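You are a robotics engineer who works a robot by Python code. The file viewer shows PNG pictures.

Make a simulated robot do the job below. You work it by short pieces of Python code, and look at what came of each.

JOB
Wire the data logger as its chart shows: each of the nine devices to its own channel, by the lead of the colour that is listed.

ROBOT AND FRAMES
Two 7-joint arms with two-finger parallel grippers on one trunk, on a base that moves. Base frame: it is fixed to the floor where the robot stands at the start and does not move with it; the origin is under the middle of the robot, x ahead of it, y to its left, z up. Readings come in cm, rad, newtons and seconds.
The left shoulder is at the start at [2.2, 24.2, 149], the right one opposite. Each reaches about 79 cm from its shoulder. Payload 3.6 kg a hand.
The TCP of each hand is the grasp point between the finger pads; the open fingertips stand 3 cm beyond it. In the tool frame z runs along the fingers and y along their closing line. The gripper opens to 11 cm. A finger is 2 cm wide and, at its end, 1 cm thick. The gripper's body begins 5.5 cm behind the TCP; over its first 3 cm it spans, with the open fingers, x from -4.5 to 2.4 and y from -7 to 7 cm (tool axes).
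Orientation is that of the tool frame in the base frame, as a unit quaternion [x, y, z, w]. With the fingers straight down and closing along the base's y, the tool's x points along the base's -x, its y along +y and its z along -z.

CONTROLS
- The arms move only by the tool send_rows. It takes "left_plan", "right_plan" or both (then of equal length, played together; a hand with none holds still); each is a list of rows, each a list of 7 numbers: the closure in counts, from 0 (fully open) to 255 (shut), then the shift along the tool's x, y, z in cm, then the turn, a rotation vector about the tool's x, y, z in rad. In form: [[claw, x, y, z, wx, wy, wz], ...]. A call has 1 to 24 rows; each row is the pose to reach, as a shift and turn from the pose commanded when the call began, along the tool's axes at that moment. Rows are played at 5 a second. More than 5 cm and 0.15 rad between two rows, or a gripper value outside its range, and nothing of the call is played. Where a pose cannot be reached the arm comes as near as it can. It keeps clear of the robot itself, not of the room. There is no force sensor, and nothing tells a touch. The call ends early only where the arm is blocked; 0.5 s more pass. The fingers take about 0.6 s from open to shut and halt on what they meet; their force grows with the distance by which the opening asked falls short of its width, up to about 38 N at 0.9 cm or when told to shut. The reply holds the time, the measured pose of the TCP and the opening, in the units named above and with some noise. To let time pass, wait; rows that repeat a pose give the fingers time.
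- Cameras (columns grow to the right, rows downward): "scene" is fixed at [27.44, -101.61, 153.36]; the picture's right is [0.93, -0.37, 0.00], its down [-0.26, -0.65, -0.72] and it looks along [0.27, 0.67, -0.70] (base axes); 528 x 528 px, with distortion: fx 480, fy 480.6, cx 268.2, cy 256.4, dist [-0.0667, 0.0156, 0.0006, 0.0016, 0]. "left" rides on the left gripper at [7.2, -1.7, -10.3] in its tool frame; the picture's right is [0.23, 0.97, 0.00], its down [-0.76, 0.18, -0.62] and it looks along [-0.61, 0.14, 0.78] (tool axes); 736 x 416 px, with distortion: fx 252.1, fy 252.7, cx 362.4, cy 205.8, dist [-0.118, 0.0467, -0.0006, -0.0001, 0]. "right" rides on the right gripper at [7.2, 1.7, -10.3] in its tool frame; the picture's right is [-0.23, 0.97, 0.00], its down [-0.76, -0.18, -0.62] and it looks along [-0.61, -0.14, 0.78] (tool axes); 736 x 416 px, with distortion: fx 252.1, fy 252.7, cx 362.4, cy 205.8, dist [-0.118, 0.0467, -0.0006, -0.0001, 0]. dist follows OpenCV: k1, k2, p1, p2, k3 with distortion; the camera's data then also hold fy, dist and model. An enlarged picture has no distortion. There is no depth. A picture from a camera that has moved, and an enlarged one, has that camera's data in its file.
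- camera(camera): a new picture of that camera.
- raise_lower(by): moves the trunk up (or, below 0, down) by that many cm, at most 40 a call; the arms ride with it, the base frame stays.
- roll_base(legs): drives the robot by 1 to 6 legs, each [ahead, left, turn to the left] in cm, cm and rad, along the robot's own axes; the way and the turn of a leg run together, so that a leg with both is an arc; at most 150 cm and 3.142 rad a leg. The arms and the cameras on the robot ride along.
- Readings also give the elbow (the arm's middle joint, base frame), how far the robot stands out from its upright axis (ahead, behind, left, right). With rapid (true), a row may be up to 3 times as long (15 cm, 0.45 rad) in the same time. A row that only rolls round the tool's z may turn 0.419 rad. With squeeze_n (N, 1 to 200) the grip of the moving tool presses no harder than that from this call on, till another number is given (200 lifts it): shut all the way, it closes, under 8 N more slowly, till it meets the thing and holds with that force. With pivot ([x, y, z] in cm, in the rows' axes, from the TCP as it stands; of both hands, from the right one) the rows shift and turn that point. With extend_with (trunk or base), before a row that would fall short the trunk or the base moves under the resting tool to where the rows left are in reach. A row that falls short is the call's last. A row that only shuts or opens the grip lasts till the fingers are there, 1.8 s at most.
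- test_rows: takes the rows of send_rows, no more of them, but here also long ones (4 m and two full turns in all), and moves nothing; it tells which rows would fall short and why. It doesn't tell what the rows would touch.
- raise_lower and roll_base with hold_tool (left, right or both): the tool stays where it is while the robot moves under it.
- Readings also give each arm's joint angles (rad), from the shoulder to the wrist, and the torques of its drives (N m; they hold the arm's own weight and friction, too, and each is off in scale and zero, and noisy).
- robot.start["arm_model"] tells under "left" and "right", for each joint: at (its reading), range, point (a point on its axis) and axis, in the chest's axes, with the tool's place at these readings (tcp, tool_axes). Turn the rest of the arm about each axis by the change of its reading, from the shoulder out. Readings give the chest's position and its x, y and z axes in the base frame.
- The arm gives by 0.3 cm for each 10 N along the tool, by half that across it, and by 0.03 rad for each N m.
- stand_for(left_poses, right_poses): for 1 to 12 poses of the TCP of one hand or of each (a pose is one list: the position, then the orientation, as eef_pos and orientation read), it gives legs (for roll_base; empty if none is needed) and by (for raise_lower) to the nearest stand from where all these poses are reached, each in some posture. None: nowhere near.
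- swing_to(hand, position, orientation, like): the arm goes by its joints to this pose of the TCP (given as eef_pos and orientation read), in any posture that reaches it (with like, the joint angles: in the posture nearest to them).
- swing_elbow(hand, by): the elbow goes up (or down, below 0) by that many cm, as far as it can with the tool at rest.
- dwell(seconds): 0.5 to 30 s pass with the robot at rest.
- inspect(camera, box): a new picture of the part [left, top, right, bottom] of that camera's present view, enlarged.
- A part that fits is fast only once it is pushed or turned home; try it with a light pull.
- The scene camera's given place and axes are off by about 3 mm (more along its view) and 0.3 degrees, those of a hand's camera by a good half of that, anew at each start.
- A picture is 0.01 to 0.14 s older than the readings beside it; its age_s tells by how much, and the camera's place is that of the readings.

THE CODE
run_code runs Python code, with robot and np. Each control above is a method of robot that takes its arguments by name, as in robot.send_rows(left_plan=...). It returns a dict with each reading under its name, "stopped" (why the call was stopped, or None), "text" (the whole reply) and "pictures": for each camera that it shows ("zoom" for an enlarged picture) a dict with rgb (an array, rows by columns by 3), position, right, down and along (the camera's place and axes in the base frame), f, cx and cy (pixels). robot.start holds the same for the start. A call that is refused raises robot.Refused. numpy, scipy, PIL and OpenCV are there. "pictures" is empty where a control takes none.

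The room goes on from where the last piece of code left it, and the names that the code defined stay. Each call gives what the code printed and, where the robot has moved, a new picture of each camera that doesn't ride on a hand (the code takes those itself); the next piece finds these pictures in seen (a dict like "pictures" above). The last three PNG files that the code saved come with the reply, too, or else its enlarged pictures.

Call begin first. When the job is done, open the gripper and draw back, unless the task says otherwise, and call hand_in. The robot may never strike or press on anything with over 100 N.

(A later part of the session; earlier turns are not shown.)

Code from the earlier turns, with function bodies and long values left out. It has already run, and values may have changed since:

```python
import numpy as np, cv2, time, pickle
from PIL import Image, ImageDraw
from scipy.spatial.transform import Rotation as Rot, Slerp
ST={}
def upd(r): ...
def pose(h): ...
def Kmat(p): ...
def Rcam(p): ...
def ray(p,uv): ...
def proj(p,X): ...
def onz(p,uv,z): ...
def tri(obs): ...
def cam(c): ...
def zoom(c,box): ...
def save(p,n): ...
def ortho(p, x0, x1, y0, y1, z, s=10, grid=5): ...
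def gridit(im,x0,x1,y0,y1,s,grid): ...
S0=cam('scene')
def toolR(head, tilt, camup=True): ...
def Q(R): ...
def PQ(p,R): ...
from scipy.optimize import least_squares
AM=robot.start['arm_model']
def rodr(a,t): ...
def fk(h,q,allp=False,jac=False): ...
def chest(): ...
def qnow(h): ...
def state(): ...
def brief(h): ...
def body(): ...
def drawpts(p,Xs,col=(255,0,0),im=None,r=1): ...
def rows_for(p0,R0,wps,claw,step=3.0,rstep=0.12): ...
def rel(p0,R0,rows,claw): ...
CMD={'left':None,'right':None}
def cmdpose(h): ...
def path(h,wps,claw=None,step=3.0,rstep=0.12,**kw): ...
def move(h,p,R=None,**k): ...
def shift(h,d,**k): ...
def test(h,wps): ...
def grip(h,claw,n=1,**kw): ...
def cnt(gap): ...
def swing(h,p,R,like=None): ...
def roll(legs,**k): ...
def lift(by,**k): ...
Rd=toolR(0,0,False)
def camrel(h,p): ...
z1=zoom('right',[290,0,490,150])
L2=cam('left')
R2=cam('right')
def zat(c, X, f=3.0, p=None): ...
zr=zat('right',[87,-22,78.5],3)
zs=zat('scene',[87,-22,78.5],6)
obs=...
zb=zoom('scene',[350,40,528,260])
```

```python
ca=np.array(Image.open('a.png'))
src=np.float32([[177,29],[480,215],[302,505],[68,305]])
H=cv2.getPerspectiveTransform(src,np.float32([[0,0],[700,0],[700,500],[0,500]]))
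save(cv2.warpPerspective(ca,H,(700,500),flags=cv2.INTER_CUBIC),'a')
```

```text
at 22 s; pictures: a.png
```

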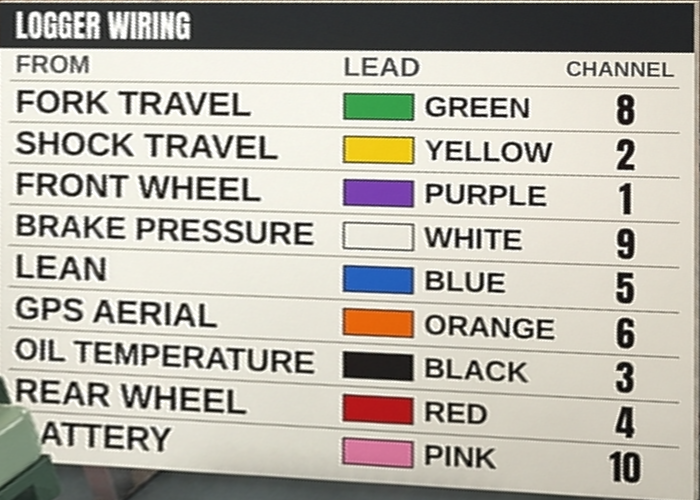

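```python
lib5=r'''
CHART={'green':('FORK',8),'yellow':('SHOCK',2),'purple':('FRONT',1),'white':('BRAKE',9),'blue':('LEAN',5),'orange':('GPS',6),'black':('OIL',3),'red':('REAR',4),'pink':('BATTERY',10)}
def zat(c,X,f=3.0,p=None):
    p=cam(c) if p is None else p
    u=proj(p,X); H,W=p['rgb'].shape[:2]; w=W/f/2; hh=H/f/2
    u=np.array([np.clip(u[0],w,W-w),np.clip(u[1],hh,H-hh)])
    return zoom(c,[u[0]-w,u[1]-hh,u[0]+w,u[1]+hh])
def patch(p,X,half=1.8,s=40):
    g=np.arange(-int(half*s),int(half*s)+1)/s
    Yg,Xg=np.meshgrid(-g,-g); P=np.stack([X[0]+Xg.ravel(),X[1]+Yg.ravel(),np.full(Xg.size,X[2])],1)
    uv=proj(p,P).astype(np.float32)
    return cv2.remap(p['rgb'],uv[:,0].reshape(Xg.shape),uv[:,1].reshape(Xg.shape),cv2.INTER_CUBIC)
RO,RI=0.70,0.40
def ringT(s=40,half=0.9):
    g=np.arange(-int(half*s),int(half*s)+1)/s; r=np.hypot(*np.meshgrid(g,g))
    T=np.clip((RO-r)*s/2+.5,0,1)*np.clip((r-RI)*s/2+.5,0,1); return T.astype(np.float32)
def findring(p,X,half=1.8,s=40):
    X=np.array(X,float); u=proj(p,X); H,W=p['rgb'].shape[:2]
    if not(12<u[0]<W-12 and 12<u[1]<H-12): return None,0,None
    im=patch(p,X,half,s); g=im.min(2).astype(np.float32); T=ringT(s)
    c=cv2.matchTemplate(g,T,cv2.TM_CCOEFF_NORMED); i,j=np.unravel_index(c.argmax(),c.shape)
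    if min(i,j)==0 or max(i,j)==c.shape[0]-1: return None,0,None
    di=(c[i-1,j]-c[i+1,j])/(2*(c[i-1,j]-2*c[i,j]+c[i+1,j])); dj=(c[i,j-1]-c[i,j+1])/(2*(c[i,j-1]-2*c[i,j]+c[i,j+1]))
    m=(c.shape[0]-1)/2; Y=X+np.array([-(i+di-m)/s,-(j+dj-m)/s,0])
    return proj(p,Y),float(c[i,j]),Y
'''
open('lib5.py','w').write(lib5); exec(lib5)
SK={}
for i in range(5):
    SK[i+1]=np.array([89.0+0.03*i,-16.15-3.47*i,79.05]); SK[i+6]=np.array([84.6+0.03*i,-16.25-3.47*i,79.05])
SK.update({'LEAN':np.array([86.3,-4.5,78.2]),'GPS':np.array([86.74,-39.37,78.2])})
for n,uv in [('BRAKE',(360,200)),('FRONT',(428,211))]: SK[n]=onz(L2,uv,78.2)
SK['FORK']=onz(R2,(611,637-416),78.2)
for n,uv in [('OIL',(433,279)),('REAR',(462,310)),('BATTERY',(497,349)),('SHOCK',(481,265))]: SK[n]=onz(S0,uv,78.2)
print(SK)
ims=[patch(zr,SK[k]) for k in (3,4,8,9)]+[patch(zs,SK[k]) for k in (3,4,8,9)]
save(np.vstack([np.hstack(ims[:4]),np.hstack(ims[4:])]),'a')
for k in (3,4,8,9): print(findring(zr,SK[k]),findring(zs,SK[k]))
move('left',[62,20,100],Rd)
```

```text
{1: array([ 89.  , -16.15,  79.05]), 6: array([ 84.6 , -16.25,  79.05]), 2: array([ 89.03, -19.62,  79.05]), 7: array([ 84.63, -19.72,  79.05]), 3: array([ 89.06, -23.09,  79.05]), 8: array([ 84.66, -23.19,  79.05]), 4: array([ 89.09, -26.56,  79.05]), 9: array([ 84.69, -26.66,  79.05]), 5: array([ 89.12, -30.03,  79.05]), 10: array([ 84.72, -30.13,  79.05]), 'LEAN': array([86.3, -4.5, 78.2]), 'GPS': array([ 86.74, -39.37,  78.2 ]), 'BRAKE': array([86.163,  4.986, 78.2  ]), 'FRONT': array([85.876, 15.485, 78.2  ]), 'FORK': array([98.506,  4.729, 78.2  ]), 'OIL': array([ 86.6  , -49.453,  78.2  ]), 'REAR': array([ 86.974, -58.906,  78.2  ]), 'BATTERY': array([ 87.153, -69.298,  78.2  ]), 'SHOCK': array([ 99.247, -49.942,  78.2  ])}
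(array([332.744, 253.621]), 0.7781260013580322, array([ 89.359, -23.053,  79.05 ])) (array([315.637, 262.464]), 0.7851272225379944, array([ 88.804, -23.234,  79.05 ]))
(array([266.569, 265.914]), 0.7715984582901001, array([ 89.424, -26.518,  79.05 ])) (array([360.89, 309.21]), 0.7950773239135742, array([ 88.896, -26.652,  79.05 ]))
(array([329.311, 186.446]), 0.7718856334686279, array([ 84.897, -23.165,  79.05 ])) (array([224.971, 287.474]), 0.7870275378227234, array([ 84.392, -23.292,  79.05 ]))
(array([258.315, 200.492]), 0.7629653811454773, array([ 84.953, -26.619,  79.05 ])) (array([269.402, 335.634]), 0.7896227240562439, array([ 84.486, -26.742,  79.05 ]))
at 23 s; pictures: scene, a.png
```

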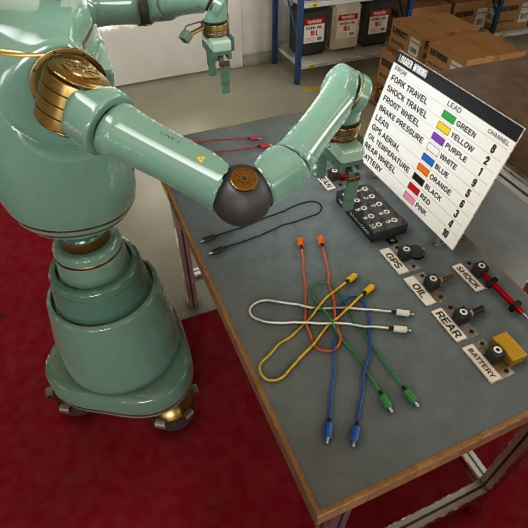

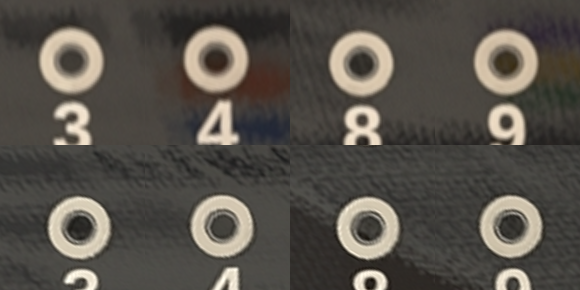

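```python
RO,RI=0.8,0.45
open('lib5.py','a').write('\nRO,RI=0.8,0.45\n')
CAL=[]
def calview(h,X,f=2.5):
    upd(robot.dwell(seconds=0.6)); p=cam(h); z=zat(h,X,f,p)
    CAL.append(dict(h=h,z=z,p=p,pose=pose(h),cmd=CMD[h],q=qnow(h)))
    return z
def aimpose(h,X,R,d):
    # TCP such that X is d cm from the camera, a little above the picture's middle
    c=np.array([7.2,1.7 if h=='right' else -1.7,-10.3]); v=np.array([-7.2,-c[1],14.]); v/=np.linalg.norm(v)
    return np.array(X)-R@(c+v*d)
C0=np.array([86.8,-23.1,79.05]); outs=[]
for head,tilt,d in [(0,0,26),(0,30,22),(35,30,24),(70,15,25),(-35,30,24),(-70,15,25)]:
    R=toolR(head,tilt,False); p=aimpose('right',C0,R,d)
    print(head,tilt,p,test('right',[(p,R)]))
```

```text
0 0 [ 82.178 -22.009  91.738] every row is in reach
0 30 [ 79.796 -22.438  85.573] every row is in reach
35 30 [ 79.191 -27.358  86.65 ] every row is in reach
70 15 [ 83.454 -29.417  89.373] every row is in reach
-35 30 [ 80.196 -17.406  86.65 ] every row is in reach
-70 15 [ 85.303 -16.11   89.373] right hand would fall short: row 3 (row 3: the arm is stretched; short by 0.4 cm and 0.017 rad; the last pose is in reach with the trunk moved by -10.0 cm; with extend_with the robot looks for a place from which the rows are in reach)
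at 23 s; pictures: scene
```

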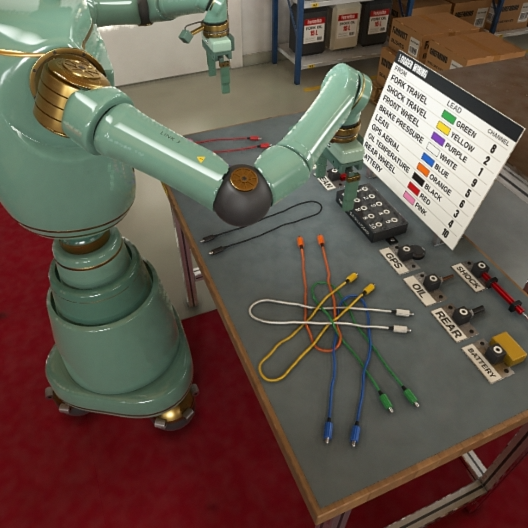

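```python
outs=[]
for head,tilt,d in [(0,0,26),(0,30,23),(35,30,24),(70,15,25),(110,10,26),(20,45,27),(-35,30,24),(-55,25,26),(0,20,30)]:
    R=toolR(head,tilt,False); p=aimpose('right',C0,R,d)
    t=test('right',[(p,R)])
    if 'every row' not in t: print(head,tilt,t); continue
    if not move('right',p,R): break
    z=calview('right',C0,2.5); outs.append(cv2.resize(z['rgb'],None,fx=.5,fy=.5,interpolation=cv2.INTER_AREA))
    print(head,tilt,pose('right')[0]-p,camrel('right',z)[0],qnow('right'),ST['chest position'])
while len(outs)%3: outs.append(outs[0]*0)
save(np.vstack([np.hstack(outs[i:i+3]) for i in range(0,len(outs),3)]),'a')
```

```text
0 0 [-0.188 -0.151  0.182] [  7.254   1.836 -10.306] [ 1.339  0.279 -0.92   0.819  1.641 -2.07   1.08 ] [23.36, -0.0, 119.41]
0 30 [-0.081 -0.099  0.138] [  7.194   1.712 -10.318] [ 0.953  0.592 -0.939  1.55   1.047 -1.524  1.204] [23.35, -0.0, 119.41]
35 30 [ 0.029 -0.072  0.22 ] [  7.347   1.739 -10.339] [ 0.97   0.747 -0.883  1.414  1.47  -1.271  0.195] [23.36, -0.01, 119.41]
70 15 [ 0.026 -0.073  0.187] [  7.238   1.618 -10.314] [ 1.319  0.445 -0.929  0.696  1.77  -1.749 -0.562] [23.36, -0.0, 119.41]
110 10 right hand would fall short: row 1, 2 (row 1: the arm is stretched; short by 1.2 cm and 0.157 rad; the last pose is in reach with the trunk moved by -15.0 cm; with extend_with the robot looks for a place from which the rows are in reach)
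20 45 [ 0.102 -0.116  0.083] [  7.318   1.755 -10.432] [ 0.611  0.862 -0.752  1.794  0.901 -0.96   0.665] [23.32, -0.1, 119.29]
-35 30 [-0.016 -0.044  0.19 ] [  7.251   1.628 -10.373] [ 0.881  0.138 -0.637  1.321  0.709 -2.011  1.78 ] [23.31, -0.09, 119.31]
-55 25 [-0.096 -0.15   0.154] [  7.263   1.727 -10.246] [ 1.061 -0.082 -0.508  0.942  0.653 -2.119  2.073] [23.32, -0.08, 119.31]
0 20 [-0.038 -0.121  0.067] [  7.141   1.803 -10.251] [ 0.785  0.304 -0.4    1.686  1.244 -2.306  1.271] [23.31, -0.09, 119.32]
at 42 s; pictures: scene, a.png
```

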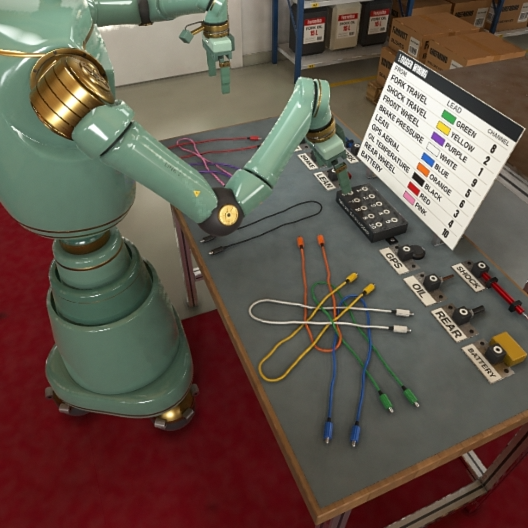

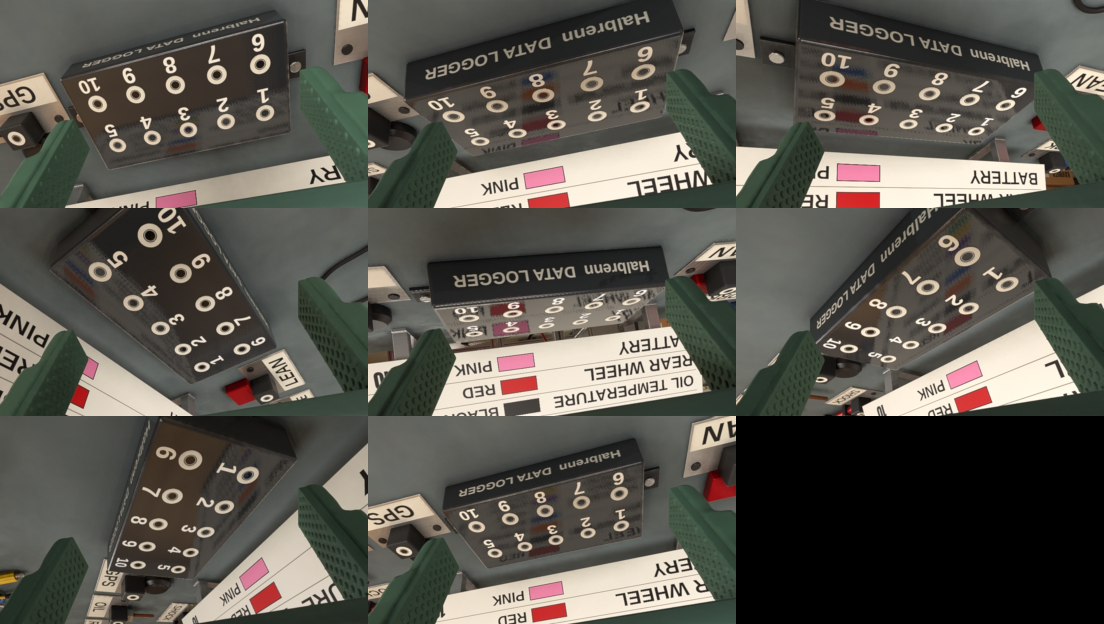

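```python
C1=np.array([88,-54,78.2])
for head,tilt,d in [(0,10,32),(-30,20,28)]:
    R=toolR(head,tilt,False); p=aimpose('right',C1,R,d)
    t=test('right',[(p,R)])
    if 'every row' not in t: print(head,tilt,t); continue
    if not move('right',p,R): break
    z=calview('right',C1,1.8)
move('right',[62,-58,100],toolR(0,10,False)); brief('right')
outs=[]
for C,head,tilt,d,f in [((87,5,78.2),0,10,30,1.8),((87,5,78.2),30,25,28,1.8),((87,5,78.2),-30,25,28,1.8),(C0,-30,30,25,2.5),(C0,0,30,23,2.5),(C0,-60,30,25,2.5),(C0,-30,15,28,2.5),(C0,-80,35,28,2.5)]:
    R=toolR(head,tilt,False); p=aimpose('left',C,R,d)
    t=test('left',[(p,R)])
    if 'every row' not in t: print(head,tilt,t); continue
    if not move('left',p,R): break
    z=calview('left',C,f); outs.append(cv2.resize(z['rgb'],None,fx=.5,fy=.5,interpolation=cv2.INTER_AREA))
    print(head,tilt,pose('left')[0]-p,camrel('left',z)[0],qnow('left'),ST['left_elbow'])
while len(outs)%3: outs.append(outs[0]*0)
save(np.vstack([np.hstack(outs[i:i+3]) for i in range(0,len(outs),3)]),'a')
```

```text
right p [ 61.95 -58.02 100.23] z [ 0.173  0.002 -0.985] x [-0.985 -0.002 -0.173] gap 11.01 q [ 0.522  1.066  0.176  1.517  1.969 -2.44   0.798] elbow [33.22, -51.6, 105.95]
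0 10 [0.041 0.041 0.041] [  7.321  -1.8   -10.395] [ 1.271  0.066 -1.014  1.138  1.504 -2.082  1.553] [54.26, 23.83, 106.59]
30 25 [-0.01   0.083  0.116] [  7.335  -1.941 -10.241] [ 1.237 -0.147 -1.164  0.953  1.114 -1.96   2.114] [52.86, 16.84, 105.54]
-30 25 [ 0.006 -0.15  -0.014] [  7.264  -1.621 -10.393] [ 1.14   0.442 -1.131  1.527  1.314 -1.543  0.88 ] [50.58, 35.31, 103.74]
-30 30 left hand would fall short: row 3 (row 3: joint 2 at its end (1 is at the shoulder); short by 2.2 cm and 0.0 rad; the last pose is in reach with the trunk moved by -15.0 cm; with extend_with the robot looks for a place from which the rows are in reach)
0 30 left hand would fall short: row 3 (row 3: joint 2 at its end (1 is at the shoulder); short by 9.8 cm and 0.157 rad; no clear posture reaches the last pose from here; it does with the base 0.0 cm ahead and -10.0 to the left and the trunk moved by -15.0; with extend_with the robot looks for a place from which the rows are in reach)
-60 30 left hand would fall short: row 3 (row 3: joint 2 at its end (1 is at the shoulder); short by 2.2 cm and 0.052 rad; the last pose is in reach with the trunk moved by -15.0 cm; with extend_with the robot looks for a place from which the rows are in reach)
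-30 15 left hand would fall short: row 3 (row 3: joint 2 at its end (1 is at the shoulder); short by 6.2 cm and 0.052 rad; no clear posture reaches the last pose from here; it does with the base 7.1 cm ahead and -7.1 to the left; with extend_with the robot looks for a place from which the rows are in reach)
-80 35 left hand would fall short: row 2 (row 2: the arm is stretched; short by 3.0 cm and 0.122 rad; the last pose is in reach with the trunk moved by -15.0 cm; with extend_with the robot looks for a place from which the rows are in reach)
at 57 s; pictures: scene, a.png
```

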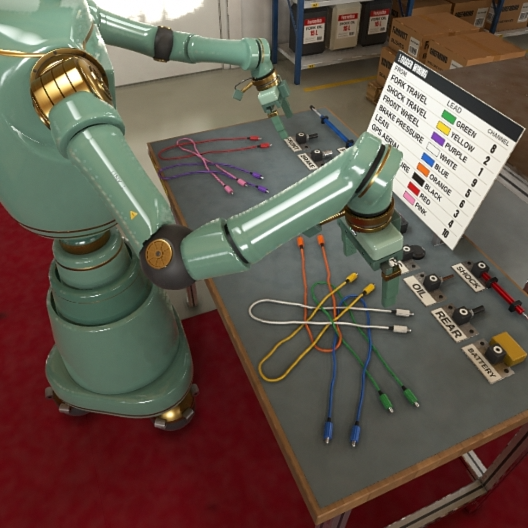

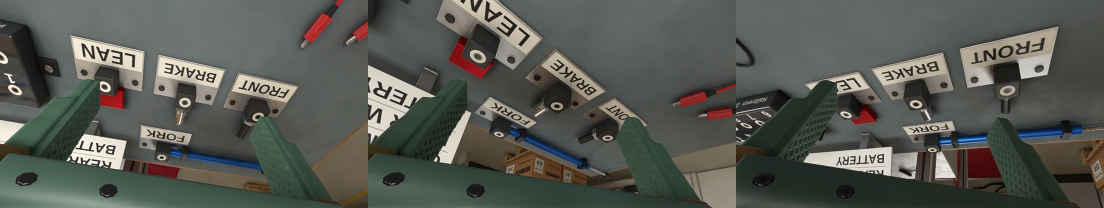

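```python
move('left',[66,24,100],toolR(0,15,False))
move('right',[62,-42,100],toolR(0,15,False))
roll([[2,-22,0]])
outs=[]
for C,head,tilt,d,f in [(C0,-30,15,28,2.5),(C0,-30,30,25,2.5),(C0,0,30,23,2.5),(C0,0,10,26,2.5),(C0,25,25,25,2.5),(C0,-60,25,25,2.5),(C0,-80,20,28,2.5),((87,5,78.2),0,20,27,1.8)]:
    R=toolR(head,tilt,False); p=aimpose('left',C,R,d)
    t=test('left',[(p,R)])
    if 'every row' not in t: print(head,tilt,t); continue
    if not move('left',p,R): break
    z=calview('left',C,f); outs.append(cv2.resize(z['rgb'],None,fx=.5,fy=.5,interpolation=cv2.INTER_AREA))
    print(head,tilt,pose('left')[0]-p,camrel('left',z)[0],qnow('left'),ST['left_elbow'])
while len(outs)%3: outs.append(outs[0]*0)
save(np.vstack([np.hstack(outs[i:i+3]) for i in range(0,len(outs),3)]),'a')
```

```text
base [19.93, -22.3, -0.003] chest [25.43, -22.1, 119.5] [0.1457, -0.0014, 0.9893] travel [-30.3, 46.1] t 63.2
-30 15 [0.031 0.149 0.358] [  7.085  -1.655 -10.123] [ 1.297  0.197 -1.199  1.306  1.529 -1.789  1.03 ] [56.19, 5.73, 107.04]
-30 30 [0.029 0.017 0.222] [  7.234  -1.606 -10.361] [ 1.114  0.319 -1.196  1.494  1.129 -1.433  0.969] [53.14, 9.33, 102.52]
0 30 [0.159 0.259 0.288] [  7.31   -1.857 -10.362] [ 1.105  0.037 -1.189  1.258  0.93  -1.691  1.604] [53.76, 0.62, 101.54]
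0 10 [0.025 0.051 0.268] [  7.35   -1.695 -10.211] [ 1.274 -0.127 -1.002  0.894  1.337 -1.957  1.464] [55.77, -4.11, 107.04]
25 25 [0.028 0.086 0.244] [  7.323  -1.719 -10.301] [ 1.22  -0.255 -1.14   0.841  1.012 -1.869  2.004] [53.96, -8.24, 105.75]
-60 25 [-0.085  0.071  0.274] [  7.111  -1.577 -10.266] [ 1.178  0.286 -1.052  1.18   1.527 -1.478  0.099] [54.58, 8.69, 104.05]
-80 20 [0.047 0.148 0.178] [  7.112  -1.763 -10.316] [ 1.311  0.202 -1.009  0.878  1.749 -1.696 -0.351] [56.51, 5.85, 107.74]
0 20 [-0.077  0.089  0.113] [  7.173  -1.836 -10.341] [ 1.131  0.768 -1.103  1.641  1.415 -1.649  1.279] [48.45, 21.88, 106.39]
at 82 s; pictures: scene, a.png
```

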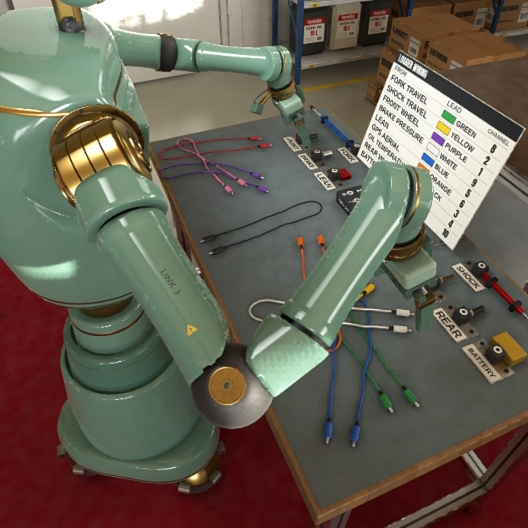

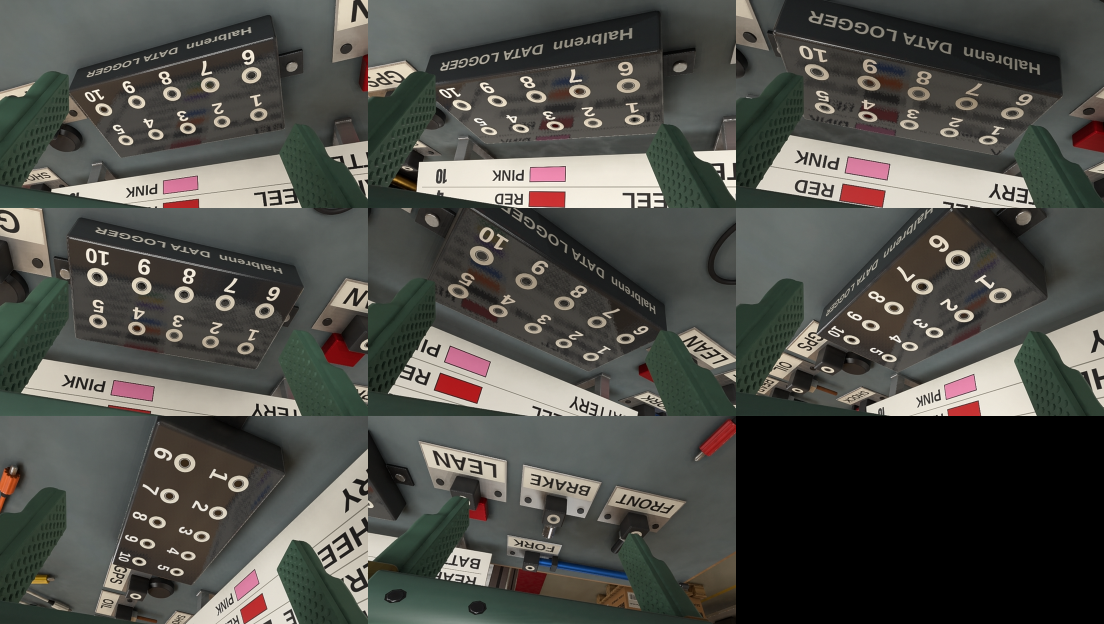

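```python
move('left',[66,12,100],toolR(0,15,False))
move('right',[70,-45,98],toolR(0,15,False))
z=calview('right',[88,-54,78.2],1.5)
move('right',[78,-50,93],toolR(-10,25,False))
z=calview('right',[92,-54,78.2],1.8)
move('right',[55,-72,104],toolR(-20,15,False))
SZ=[zs]+[zat('scene',X,6) for X in ([87,-23,79],[88,4,78.2],[90,-46,78.2],[87,-64,78.2],[97,-50,78.2])]
views=[(c['h'],c['z']) for c in CAL]+[('scene',z) for z in SZ]
OBS=[]
for vi,(h,z) in enumerate(views):
    s=''
    for k,X in SK.items():
        if (X-z['position'])@z['along']<5: continue
        uv,sc,Y=findring(z,X,half=2.2)
        if uv is not None and sc>0.72: OBS.append((vi,k,uv)); s+=' %s(%.2f)'%(k,sc)
    print(vi,h,s)
```

```text
0 right  1(0.94) 6(0.94) 2(0.94) 7(0.94) 3(0.94) 8(0.94) 4(0.94) 9(0.94) 5(0.94) 10(0.94) GPS(0.94)
1 right  1(0.93) 6(0.94) 2(0.94) 7(0.95) 3(0.91) 8(0.94) 4(0.92) 9(0.93) 5(0.94) 10(0.94)
2 right  1(0.91) 6(0.93) 2(0.92) 7(0.94) 3(0.94) 8(0.95) 4(0.91) 9(0.95) 5(0.92) 10(0.95) FORK(0.81)
3 right  1(0.92) 6(0.93) 2(0.92) 7(0.93) 3(0.94) 8(0.93) 4(0.95) 9(0.94) 5(0.95) 10(0.94) LEAN(0.91)
4 right  1(0.88) 6(0.90) 2(0.90) 7(0.90) 3(0.90) 8(0.93) 4(0.87) 9(0.88) 5(0.86) 10(0.92) LEAN(0.77)
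5 right  1(0.95) 6(0.95) 2(0.94) 7(0.94) 3(0.92) 8(0.95) 4(0.93) 9(0.92) 5(0.93) 10(0.92)
6 right  1(0.93) 6(0.94) 2(0.94) 7(0.94) 3(0.94) 8(0.94) 4(0.92) 9(0.93) 5(0.91) 10(0.92) GPS(0.89)
7 right  1(0.93) 6(0.94) 2(0.93) 7(0.94) 3(0.92) 8(0.93) 4(0.92) 9(0.94) 5(0.92) 10(0.94) GPS(0.93)
8 right  5(0.90) GPS(0.91) OIL(0.93) REAR(0.93) SHOCK(0.89)
9 right  GPS(0.95) OIL(0.94) REAR(0.92) SHOCK(0.90)
10 left  1(0.94) BRAKE(0.95) FRONT(0.81) FORK(0.93)
11 left  LEAN(0.95) BRAKE(0.94) FRONT(0.93) FORK(0.93)
12 left  BRAKE(0.94) FRONT(0.94)
13 left  1(0.95) 6(0.94) 2(0.94) 7(0.94) 3(0.94) 8(0.94) 4(0.94) 9(0.95) 5(0.95) 10(0.94)
14 left  1(0.94) 6(0.95) 2(0.95) 7(0.94) 3(0.92) 8(0.95) 4(0.94) 9(0.95) 5(0.95) 10(0.95)
15 left  1(0.94) 6(0.95) 2(0.94) 7(0.94) 3(0.95) 8(0.95) 4(0.93) 9(0.94) 5(0.94) 10(0.95)
16 left  1(0.94) 6(0.93) 2(0.94) 7(0.93) 3(0.94) 8(0.93) 4(0.93) 9(0.93) 5(0.94) 10(0.93)
17 left  1(0.94) 6(0.94) 2(0.94) 7(0.94) 3(0.94) 8(0.94) 4(0.93) 9(0.94) 5(0.93) 10(0.93)
18 left  1(0.94) 6(0.93) 2(0.94) 7(0.93) 3(0.95) 8(0.95) 4(0.95) 9(0.94) 5(0.93) 10(0.94)
19 left  1(0.93) 6(0.94) 2(0.94) 7(0.94) 3(0.95) 8(0.95) 4(0.95) 9(0.95) 5(0.94) 10(0.94)
20 left  BRAKE(0.96) FORK(0.92)
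21 right  2(0.88) 7(0.90) 3(0.88) 8(0.90) 9(0.90) GPS(0.90) OIL(0.89) REAR(0.88) BATTERY(0.87) SHOCK(0.85)
22 right  GPS(0.93) OIL(0.93) REAR(0.93) BATTERY(0.90) SHOCK(0.89)
23 scene  1(0.91) 2(0.91) 7(0.73) 3(0.91) 8(0.90) 4(0.90) 9(0.90) 5(0.90) 10(0.90) LEAN(0.91)
24 scene  LEAN(0.92)
25 scene  LEAN(0.92) BRAKE(0.93) FRONT(0.92) FORK(0.89)
26 scene  GPS(0.91) OIL(0.89)
27 scene  REAR(0.90) BATTERY(0.90)
28 scene  OIL(0.90) SHOCK(0.91)
at 91 s; pictures: scene, 221_zoom.png, 223_zoom.png, 225_zoom.png
```

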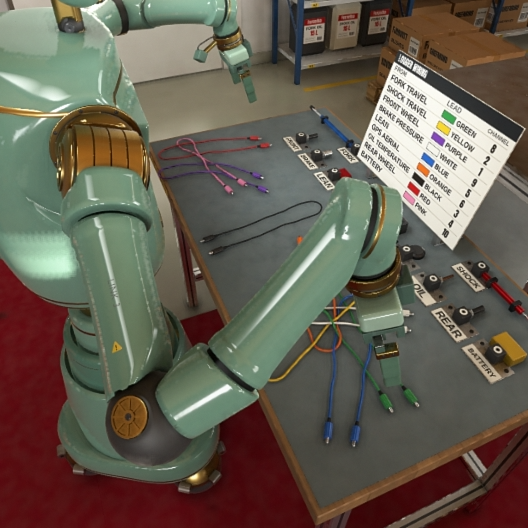

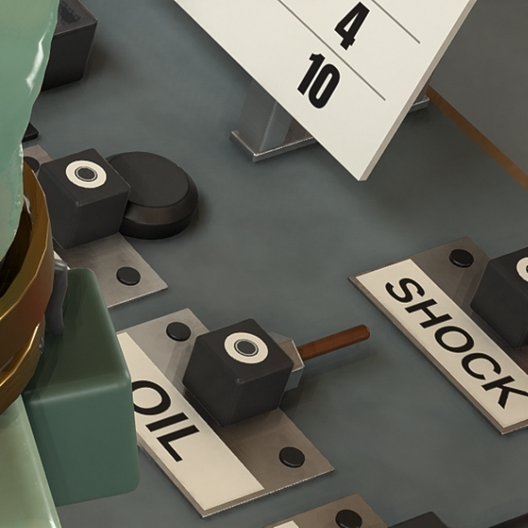

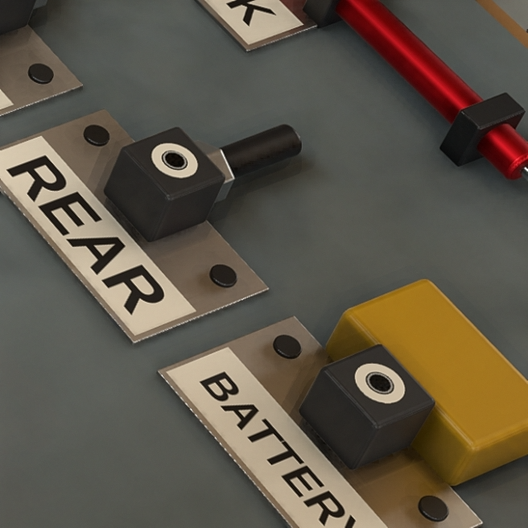

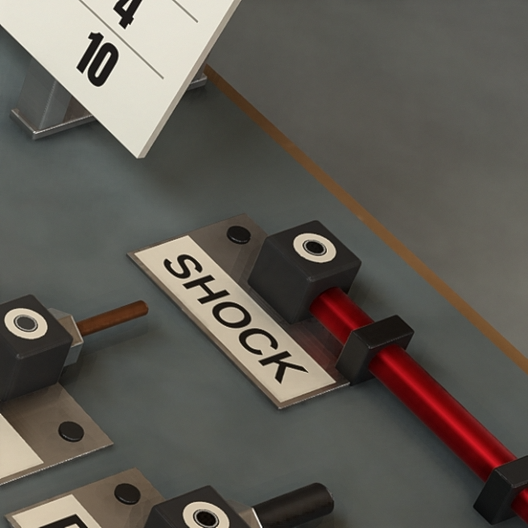

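```python
DEV=['LEAN','BRAKE','FRONT','FORK','GPS','OIL','REAR','BATTERY','SHOCK']
def adj(p,d):
    # d: shift and turn in the camera's own axes
    q=dict(p); R=Rcam(p); q['position']=np.array(p['position'])+R.T@d[:3]
    M=Rot.from_rotvec(d[3:]).as_matrix().T@R; q['right'],q['down'],q['along']=M; return q
def unpack(x):
    lg=x[:6]; sk={}
    c,s=np.cos(lg[3]),np.sin(lg[3])
    for i in range(5):
        for row,k in ((0.5,i+1),(-0.5,i+6)):
            a,b=row*lg[4],(2-i)*lg[5]; sk[k]=np.array([lg[0]+c*a-s*b,lg[1]+s*a+c*b,lg[2]])
    for i,n in enumerate(DEV): sk[n]=np.array([x[7+2*i],x[8+2*i],x[6]])
    m={'left':x[25:31],'right':x[31:37],'scene':x[37:43]}
    return sk,m,x[43:].reshape(-1,6)
def resid(x):
    sk,m,dv=unpack(x); ps=[adj(z,m[h]+(dv[i] if h!='scene' else 0)) for i,(h,z) in enumerate(views)]
    r=[(proj(ps[vi],sk[k])-uv)/0.5 for vi,k,uv in OBS]
    sh=np.array([.18]*3+[.003]*3); ss=np.array([.3,.3,.5]+[.005]*3); sv=np.array([.07]*3+[.002]*3)
    return np.concatenate(r+[m['left']/sh,m['right']/sh,m['scene']/ss,(dv/sv).ravel()])
x0=np.r_[86.85,-23.1,79.05,0.01,4.4,3.47,78.2,np.concatenate([SK[n][:2] for n in DEV]),np.zeros(18+6*len(views))]
t0=time.time(); sol=least_squares(resid,x0,loss='soft_l1',f_scale=2.5,x_scale='jac',max_nfev=15); print(time.time()-t0)
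sk,MNT,dv=unpack(sol.x); print(sol.x[:7]); print(sk); print(MNT); print(dv)
r=resid(sol.x)[:2*len(OBS)].reshape(-1,2)*.5; print(np.sqrt((r**2).mean()),[(OBS[i][:2],r[i]) for i in np.where(np.abs(r).max(1)>1.5)[0]])
```

```text
18.292365312576294
[ 86.855 -23.152  79.086   0.021   4.451   3.442  78.415]
{1: array([ 88.938, -16.223,  79.086]), 6: array([ 84.488, -16.315,  79.086]), 2: array([ 89.009, -19.664,  79.086]), 7: array([ 84.559, -19.756,  79.086]), 3: array([ 89.08 , -23.106,  79.086]), 8: array([ 84.63 , -23.198,  79.086]), 4: array([ 89.151, -26.547,  79.086]), 9: array([ 84.701, -26.639,  79.086]), 5: array([ 89.222, -29.989,  79.086]), 10: array([ 84.772, -30.081,  79.086]), 'LEAN': array([86.031, -4.983, 78.415]), 'BRAKE': array([85.734,  5.505, 78.415]), 'FRONT': array([85.548, 16.071, 78.415]), 'FORK': array([98.365,  4.261, 78.415]), 'GPS': array([ 86.675, -39.258,  78.415]), 'OIL': array([ 86.872, -49.343,  78.415]), 'REAR': array([ 87.058, -59.419,  78.415]), 'BATTERY': array([ 87.259, -69.473,  78.415]), 'SHOCK': array([ 99.46 , -50.099,  78.415])}
{'left': array([ 0.103, -0.034,  0.032,  0.001,  0.003,  0.002]), 'right': array([ 0.031, -0.033,  0.046,  0.001,  0.   ,  0.001]), 'scene': array([ 0.064, -0.072, -0.089,  0.001,  0.001,  0.   ])}
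[[ 0.051  0.014  0.148 -0.     0.002 -0.   ]
 [ 0.02  -0.112 -0.095  0.002  0.     0.   ]
 [ 0.024 -0.077  0.115  0.002 -0.     0.001]
 [ 0.036 -0.03   0.134  0.001  0.     0.002]
 [ 0.035 -0.093  0.033  0.002  0.001 -0.   ]
 [ 0.079 -0.171 -0.197  0.003  0.002  0.   ]
 [ 0.062 -0.175 -0.312  0.003  0.001  0.   ]
 [ 0.047 -0.058 -0.12   0.002  0.001  0.   ]
 [-0.102 -0.023  0.219  0.    -0.004 -0.001]
 [-0.083 -0.07   0.126  0.002 -0.001 -0.001]
 [ 0.152 -0.059  0.285  0.001  0.008  0.   ]
 [ 0.198 -0.011  0.507 -0.     0.004  0.   ]
 [ 0.202 -0.112 -0.058  0.003  0.006  0.001]
 [ 0.078 -0.144 -0.147  0.004  0.001 -0.   ]
 [ 0.174 -0.164 -0.064  0.004  0.004 -0.001]
 [ 0.194 -0.085  0.073  0.002  0.004 -0.   ]
 [ 0.14   0.01   0.11  -0.     0.003 -0.   ]
 [ 0.086 -0.022  0.166  0.001  0.001  0.001]
 [ 0.15  -0.188 -0.264  0.003  0.002  0.   ]
 [ 0.123 -0.229 -0.249  0.004  0.002  0.001]
 [ 0.193 -0.001  0.025  0.     0.008  0.   ]
 [-0.047 -0.039  0.007  0.001 -0.001 -0.001]
 [-0.027 -0.025  0.132  0.    -0.001  0.   ]
 [ 0.     0.     0.     0.     0.     0.   ]
 [ 0.     0.     0.     0.     0.     0.   ]
 [ 0.     0.     0.     0.     0.     0.   ]
 [ 0.     0.     0.     0.     0.     0.   ]
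 [ 0.     0.     0.     0.     0.     0.   ]
 [ 0.     0.     0.     0.     0.     0.   ]]
0.3168540772186906 [((25, 'FRONT'), array([-0.448,  1.512]))]
at 91 s; pictures: none, as the robot has not moved
```

```python
x=sol.x.copy()
for it in range(4):
    r0=resid(x); J=np.stack([(resid(x+1e-5*e)-r0)/1e-5 for e in np.eye(len(x))],1)
    x=x-np.linalg.lstsq(J,r0,rcond=None)[0]; print((resid(x)**2).sum())
sk,MNT,dv=unpack(x); print(x[:7]); print(sk); print(MNT); print(dv[:23].std(0)); print(dv[:23,:3].T)
sd=np.sqrt(np.diag(np.linalg.inv(J.T@J))); print(sd[:43])
r=resid(x)[:2*len(OBS)].reshape(-1,2)*.5; print(np.sqrt((r**2).mean()))
```

```text
45.03299706199671
42.35731789789114
42.35731773578456
42.357317735782175
[ 86.763 -23.408  79.476   0.02    4.395   3.396  78.843]
{1: array([ 88.823, -16.573,  79.476]), 6: array([ 84.43 , -16.661,  79.476]), 2: array([ 88.892, -19.968,  79.476]), 7: array([ 84.498, -20.056,  79.476]), 3: array([ 88.96 , -23.364,  79.476]), 8: array([ 84.566, -23.452,  79.476]), 4: array([ 89.028, -26.759,  79.476]), 9: array([ 84.634, -26.848,  79.476]), 5: array([ 89.096, -30.155,  79.476]), 10: array([ 84.703, -30.243,  79.476]), 'LEAN': array([85.903, -5.454, 78.843]), 'BRAKE': array([85.688,  5.021, 78.843]), 'FRONT': array([85.483, 15.509, 78.843]), 'FORK': array([98.196,  3.78 , 78.843]), 'GPS': array([ 86.578, -39.382,  78.843]), 'OIL': array([ 86.775, -49.374,  78.843]), 'REAR': array([ 86.97 , -59.359,  78.843]), 'BATTERY': array([ 87.174, -69.334,  78.843]), 'SHOCK': array([ 99.278, -50.121,  78.843])}
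{'left': array([ 0.102, -0.006,  0.133, -0.001,  0.001,  0.001]), 'right': array([-0.015,  0.025,  0.115, -0.002, -0.002, -0.   ]), 'scene': array([ 0.046, -0.165,  0.511,  0.001,  0.003, -0.002])}
[0.036 0.035 0.046 0.001 0.001 0.   ]
[[-0.054 -0.058 -0.024  0.092 -0.013  0.018  0.04  -0.006 -0.044 -0.01   0.004  0.028 -0.016 -0.065 -0.005  0.038  0.019 -0.012  0.008  0.025 -0.009  0.003
   0.054]
 [ 0.029  0.008 -0.007 -0.075  0.029 -0.017 -0.008  0.004  0.004  0.002 -0.02   0.047  0.028 -0.07  -0.055  0.009  0.046  0.034 -0.031 -0.039  0.05  -0.002
   0.038]
 [ 0.073 -0.057  0.022 -0.024  0.048  0.044 -0.02  -0.098  0.045  0.026  0.007 -0.02   0.018 -0.091  0.05   0.022  0.01   0.051 -0.045  0.007  0.01  -0.07
   0.027]]
[0.033 0.033 0.082 0.001 0.008 0.005 0.083 0.043 0.044 0.05  0.053 0.061 0.067 0.059 0.059 0.041 0.041 0.049 0.05  0.058 0.062 0.068 0.076 0.068 0.057 0.049
 0.078 0.059 0.001 0.001 0.001 0.044 0.076 0.056 0.001 0.001 0.001 0.177 0.153 0.196 0.001 0.001 0.001]
0.06833863239593599
at 91 s; pictures: none, as the robot has not moved
```

```python
SK=sk
pickle.dump((SK,MNT),open('cal.pkl','wb'))
lib6=r'''
SK,MNT=pickle.load(open('cal.pkl','rb'))
def adj(p,d):
    q=dict(p); R=Rcam(p); q['position']=np.array(p['position'])+R.T@d[:3]
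    M=Rot.from_rotvec(d[3:]).as_matrix().T@R; q['right'],q['down'],q['along']=M; return q
def cam(c):
    return adj(robot.camera(camera=c)['pictures'][c],MNT[c])
def zoom(c,box):
    return adj(robot.inspect(camera=c,box=[int(round(b)) for b in box])['pictures']['zoom'],MNT[c])
def aimpose(h,X,R,d):
    c=np.array([7.2,1.7 if h=='right' else -1.7,-10.3]); v=np.array([-7.2,-c[1],14.]); v/=np.linalg.norm(v)
    return np.array(X)-R@(c+v*d)
def wait(t=0.5): upd(robot.dwell(seconds=t))
'''
open('lib6.py','w').write(lib6); exec(lib6)
X=np.array([68.5,-27,76.5])
R=toolR(0,0,False); move('right',[70,-27,88],R); wait(); za=zat('right',X,3)
R=toolR(0,25,False); move('right',aimpose('right',X,R,24),R); wait(); zb=zat('right',X,4)
save(ortho(za,63,74,-33,-21,76.5,s=60,grid=1),'a'); save(ortho(zb,63,74,-33,-21,76.5,s=60,grid=1),'b'); brief('right')
```

```text
right p [ 60.5  -26.17  84.76] z [ 0.424 -0.002 -0.906] x [-0.906 -0.    -0.424] gap 11.01 q [ 0.721  0.3   -1.164  2.04   1.073 -2.274  2.051] elbow [44.81, -52.75, 93.77]
at 98 s; pictures: scene, a.png, b.png
```

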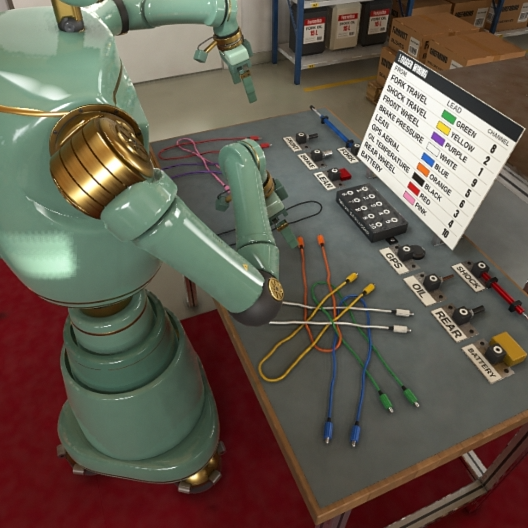

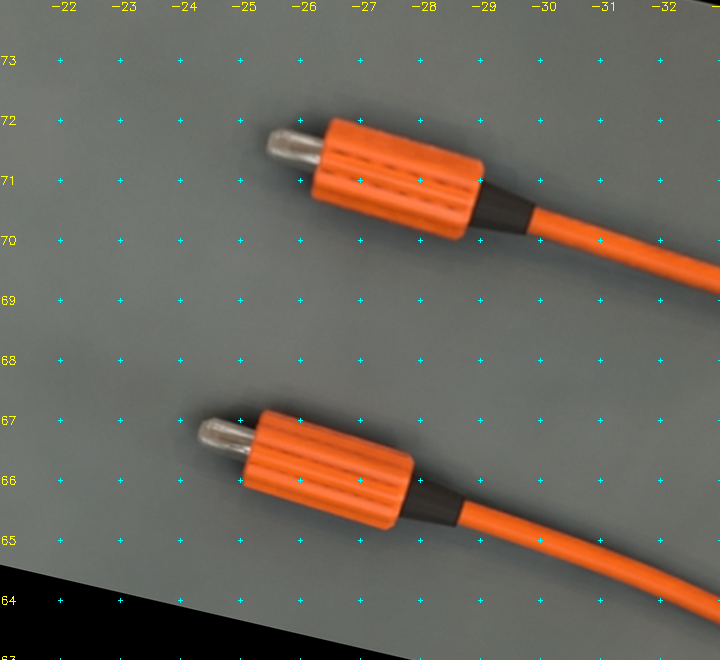

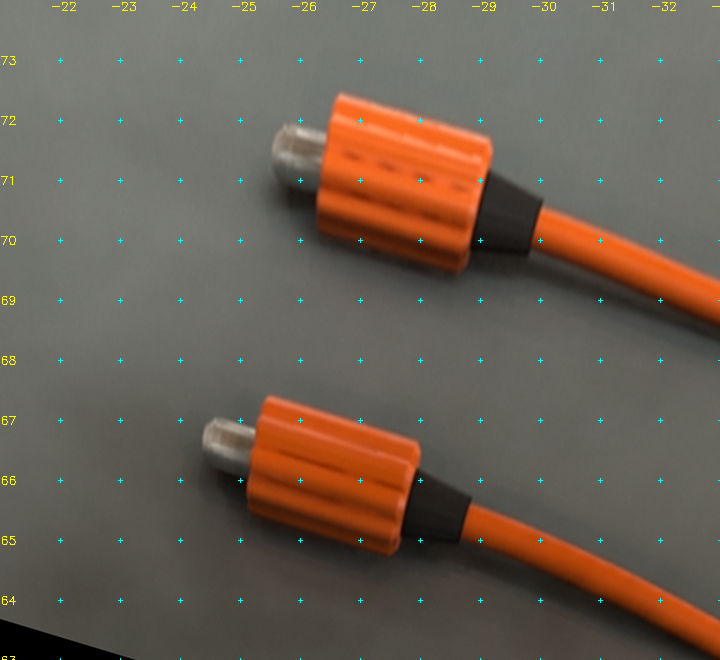

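```python
lib7=r'''
TZ=75.95
def ik1(h,Pc,Rc,q,it=60):
    lo,hi=np.array(AM[h]['range']).T; q=np.array(q,float)
    for i in range(it):
        P,R,J,pts=fk(h,q,jac=True)
        e=np.r_[(Pc-P)/20,Rot.from_matrix(Rc@R.T).as_rotvec()]
        if np.linalg.norm(e)<1e-3: return q,pts
        J[:3]/=20
        dq=J.T@np.linalg.solve(J@J.T+1e-3*np.eye(6),e); m=np.abs(dq).max()
        if m>0.4: dq*=0.4/m
        q=np.clip(q+dq,lo,hi)
    return None,None
def iks(h,p,R,n=40,ch=None,seed=0):
    c,C=chest() if ch is None else ch; Pc=C.T@(np.array(p)-c); Rc=C.T@R
    lo,hi=np.array(AM[h]['range']).T; rng=np.random.default_rng(seed); out=[]
    for i in range(n):
        q0=np.r_[rng.uniform(0.2,1.8),rng.uniform(0,1.6),rng.uniform(-1.6,0.4),rng.uniform(.6,2.2),rng.uniform(lo[4:]*.8,hi[4:]*.8)]
        q,pts=ik1(h,Pc,Rc,q0,40)
        if q is not None: out.append((float(np.minimum(q-lo,hi-q).min()),q,C@pts[3]+c))
    return sorted(out,key=lambda o:-o[0])
def showik(h,p,R,k=5,**kw):
    s=iks(h,p,R,**kw); print(h,len(s),'solutions')
    for m,q,e in s[:k]: print('  m %.2f'%m,q,'elbow',e)
    return s
AG=35.
def pickpose(F,head,a=AG,back=1.75,clear=0.15):
    # F: centre of the plug body's front face; the fingers' lowest corner goes 'back' cm behind it
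    R=toolR(head,90-a,True); hv=np.array([np.cos(np.radians(head)),np.sin(np.radians(head)),0])
    corner=np.array([F[0],F[1],TZ+clear])-hv*back
    return corner-R@np.array([-1.,0,3.]),R
'''
open('lib7.py','w').write(lib7); exec(lib7)
move('right',[56,-22,96],toolR(0,-10,False)); wait(); brief('right')
zk=zat('right',[48,-19,76.5],3); save(ortho(zk,41,55,-26,-12,76.58,s=45,grid=1),'a')
for h in('left','right'):
    p,R=pickpose([44.7,-21.3,76.6],182); showik(h,p,R)
    p,R=pickpose([44.7,-16.3,76.6],182); showik(h,p,R)
```

```text
right p [ 55.94 -22.33  95.82] z [-0.173  0.004 -0.985] x [-0.985 -0.     0.173] gap 11.01 q [ 1.302  0.209 -1.283  1.876  2.299 -2.37   2.494] elbow [55.93, -50.0, 106.9]
left 20 solutions
  m 0.37 [ 1.201  0.137 -1.815  1.268 -1.663  1.834 -2.628] elbow [ 54.291   3.447 102.433]
  m 0.37 [ 0.891  0.136 -1.321  1.267  2.488 -2.321  2.037] elbow [49.153  3.442 95.961]
  m 0.37 [ 0.82   0.114 -1.206  1.268  2.493 -2.47   2.145] elbow [47.76   2.855 94.67 ]
  m 0.36 [ 0.961  0.15  -1.433  1.268  2.502 -2.193  1.946] elbow [50.451  3.805 97.315]
  m 0.36 [ 1.127  0.151 -1.696  1.268 -1.817  1.936 -2.644] elbow [ 53.209   3.821 100.78 ]
left 20 solutions
  m 0.34 [ 1.18   0.291 -1.773  1.391 -1.743  1.876 -2.659] elbow [ 53.53    8.211 102.282]
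  m 0.34 [ 0.904  0.289 -1.352  1.391  2.519 -2.297  1.996] elbow [49.014  8.175 96.613]
  m 0.33 [ 1.002  0.303 -1.502  1.391  2.528 -2.133  1.876] elbow [50.714  8.526 98.542]
  m 0.33 [ 1.036  0.304 -1.553  1.391  2.536 -2.081  1.838] elbow [51.276  8.555 99.228]
  m 0.33 [ 1.12   0.301 -1.681  1.391 -1.855  1.958 -2.676] elbow [ 52.623   8.464 100.994]
right 20 solutions
  m 0.35 [ 0.895  0.035 -1.318  1.168  2.512 -2.423  2.054] elbow [ 49.032 -44.603  96.081]
  m 0.35 [ 0.857  0.023 -1.253  1.167  2.515 -2.51   2.119] elbow [ 48.277 -44.296  95.394]
  m 0.34 [ 0.971  0.05  -1.444  1.168  2.526 -2.273  1.944] elbow [ 50.441 -45.005  97.518]
  m 0.29 [ 1.222  0.029 -1.861  1.168 -1.655  1.881 -2.708] elbow [ 54.318 -44.466 102.898]
  m 0.29 [ 1.065  0.054 -1.6    1.168  2.569 -2.113  1.825] elbow [ 52.036 -45.126  99.425]
right 20 solutions
  m 0.28 [ 1.073 -0.122 -1.619  0.965  2.586 -2.11   1.794] elbow [ 51.623 -39.677  99.997]
  m 0.27 [ 0.935 -0.132 -1.36   0.966  2.474 -2.352  1.971] elbow [ 49.335 -39.411  97.398]
  m 0.26 [ 0.896 -0.143 -1.285  0.965  2.452 -2.434  2.029] elbow [ 48.594 -39.133  96.736]
  m 0.25 [ 1.225 -0.151 -1.908  0.966 -1.584  1.889 -2.746] elbow [ 53.602 -38.963 103.272]
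  m 0.25 [ 0.865 -0.153 -1.225  0.965  2.441 -2.503  2.078] elbow [ 47.996 -38.88   96.246]
at 100 s; pictures: scene, a.png
```

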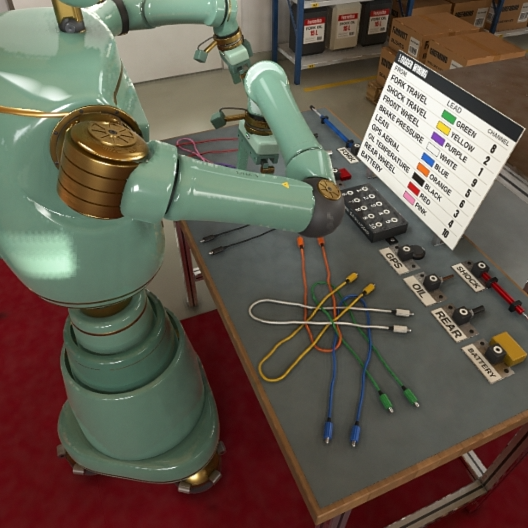

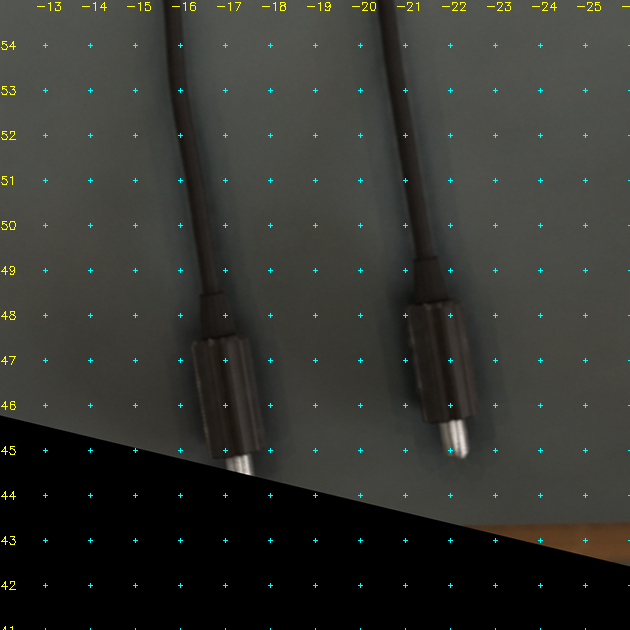

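```python
def skel(h,q=None):
    c,C=chest(); q=qnow(h) if q is None else q; P,R,J,pts=fk(h,q,jac=True)
    return [C@p+c for p in pts]+[C@P+c],[C@J[3:,i] for i in range(7)]
move('right',[62,-50,96],toolR(0,0,False)); wait()
pts,axs=skel('right'); z=zat('scene',pts[5],2.2); im=None
for i,col in [(4,(255,0,0)),(5,(0,0,255)),(6,(255,255,0))]:
    im=drawpts(z,[pts[5]+axs[i]*t for t in np.arange(-10,10.1,2)],col,im,2)
    im=drawpts(z,[pts[5]+axs[i]*10],col,im,5)
im=drawpts(z,pts,(255,255,255),im,3); save(im,'a'); print(axs[4:],pts[5]); brief('right')
```

```text
[array([0.578, 0.773, 0.262]), array([ 0.845,  0.186, -0.502]), array([-0.001, -0.004, -1.   ])] [ 62.004 -49.975 114.691]
right p [ 62.   -50.15  95.97] z [-0.004 -0.004 -1.   ] x [-1.    -0.002  0.004] gap 11.01 q [ 1.023  0.977 -0.86   2.082  2.155 -2.33   1.787] elbow [43.12, -70.76, 107.81]
at 103 s; pictures: scene, a.png
```

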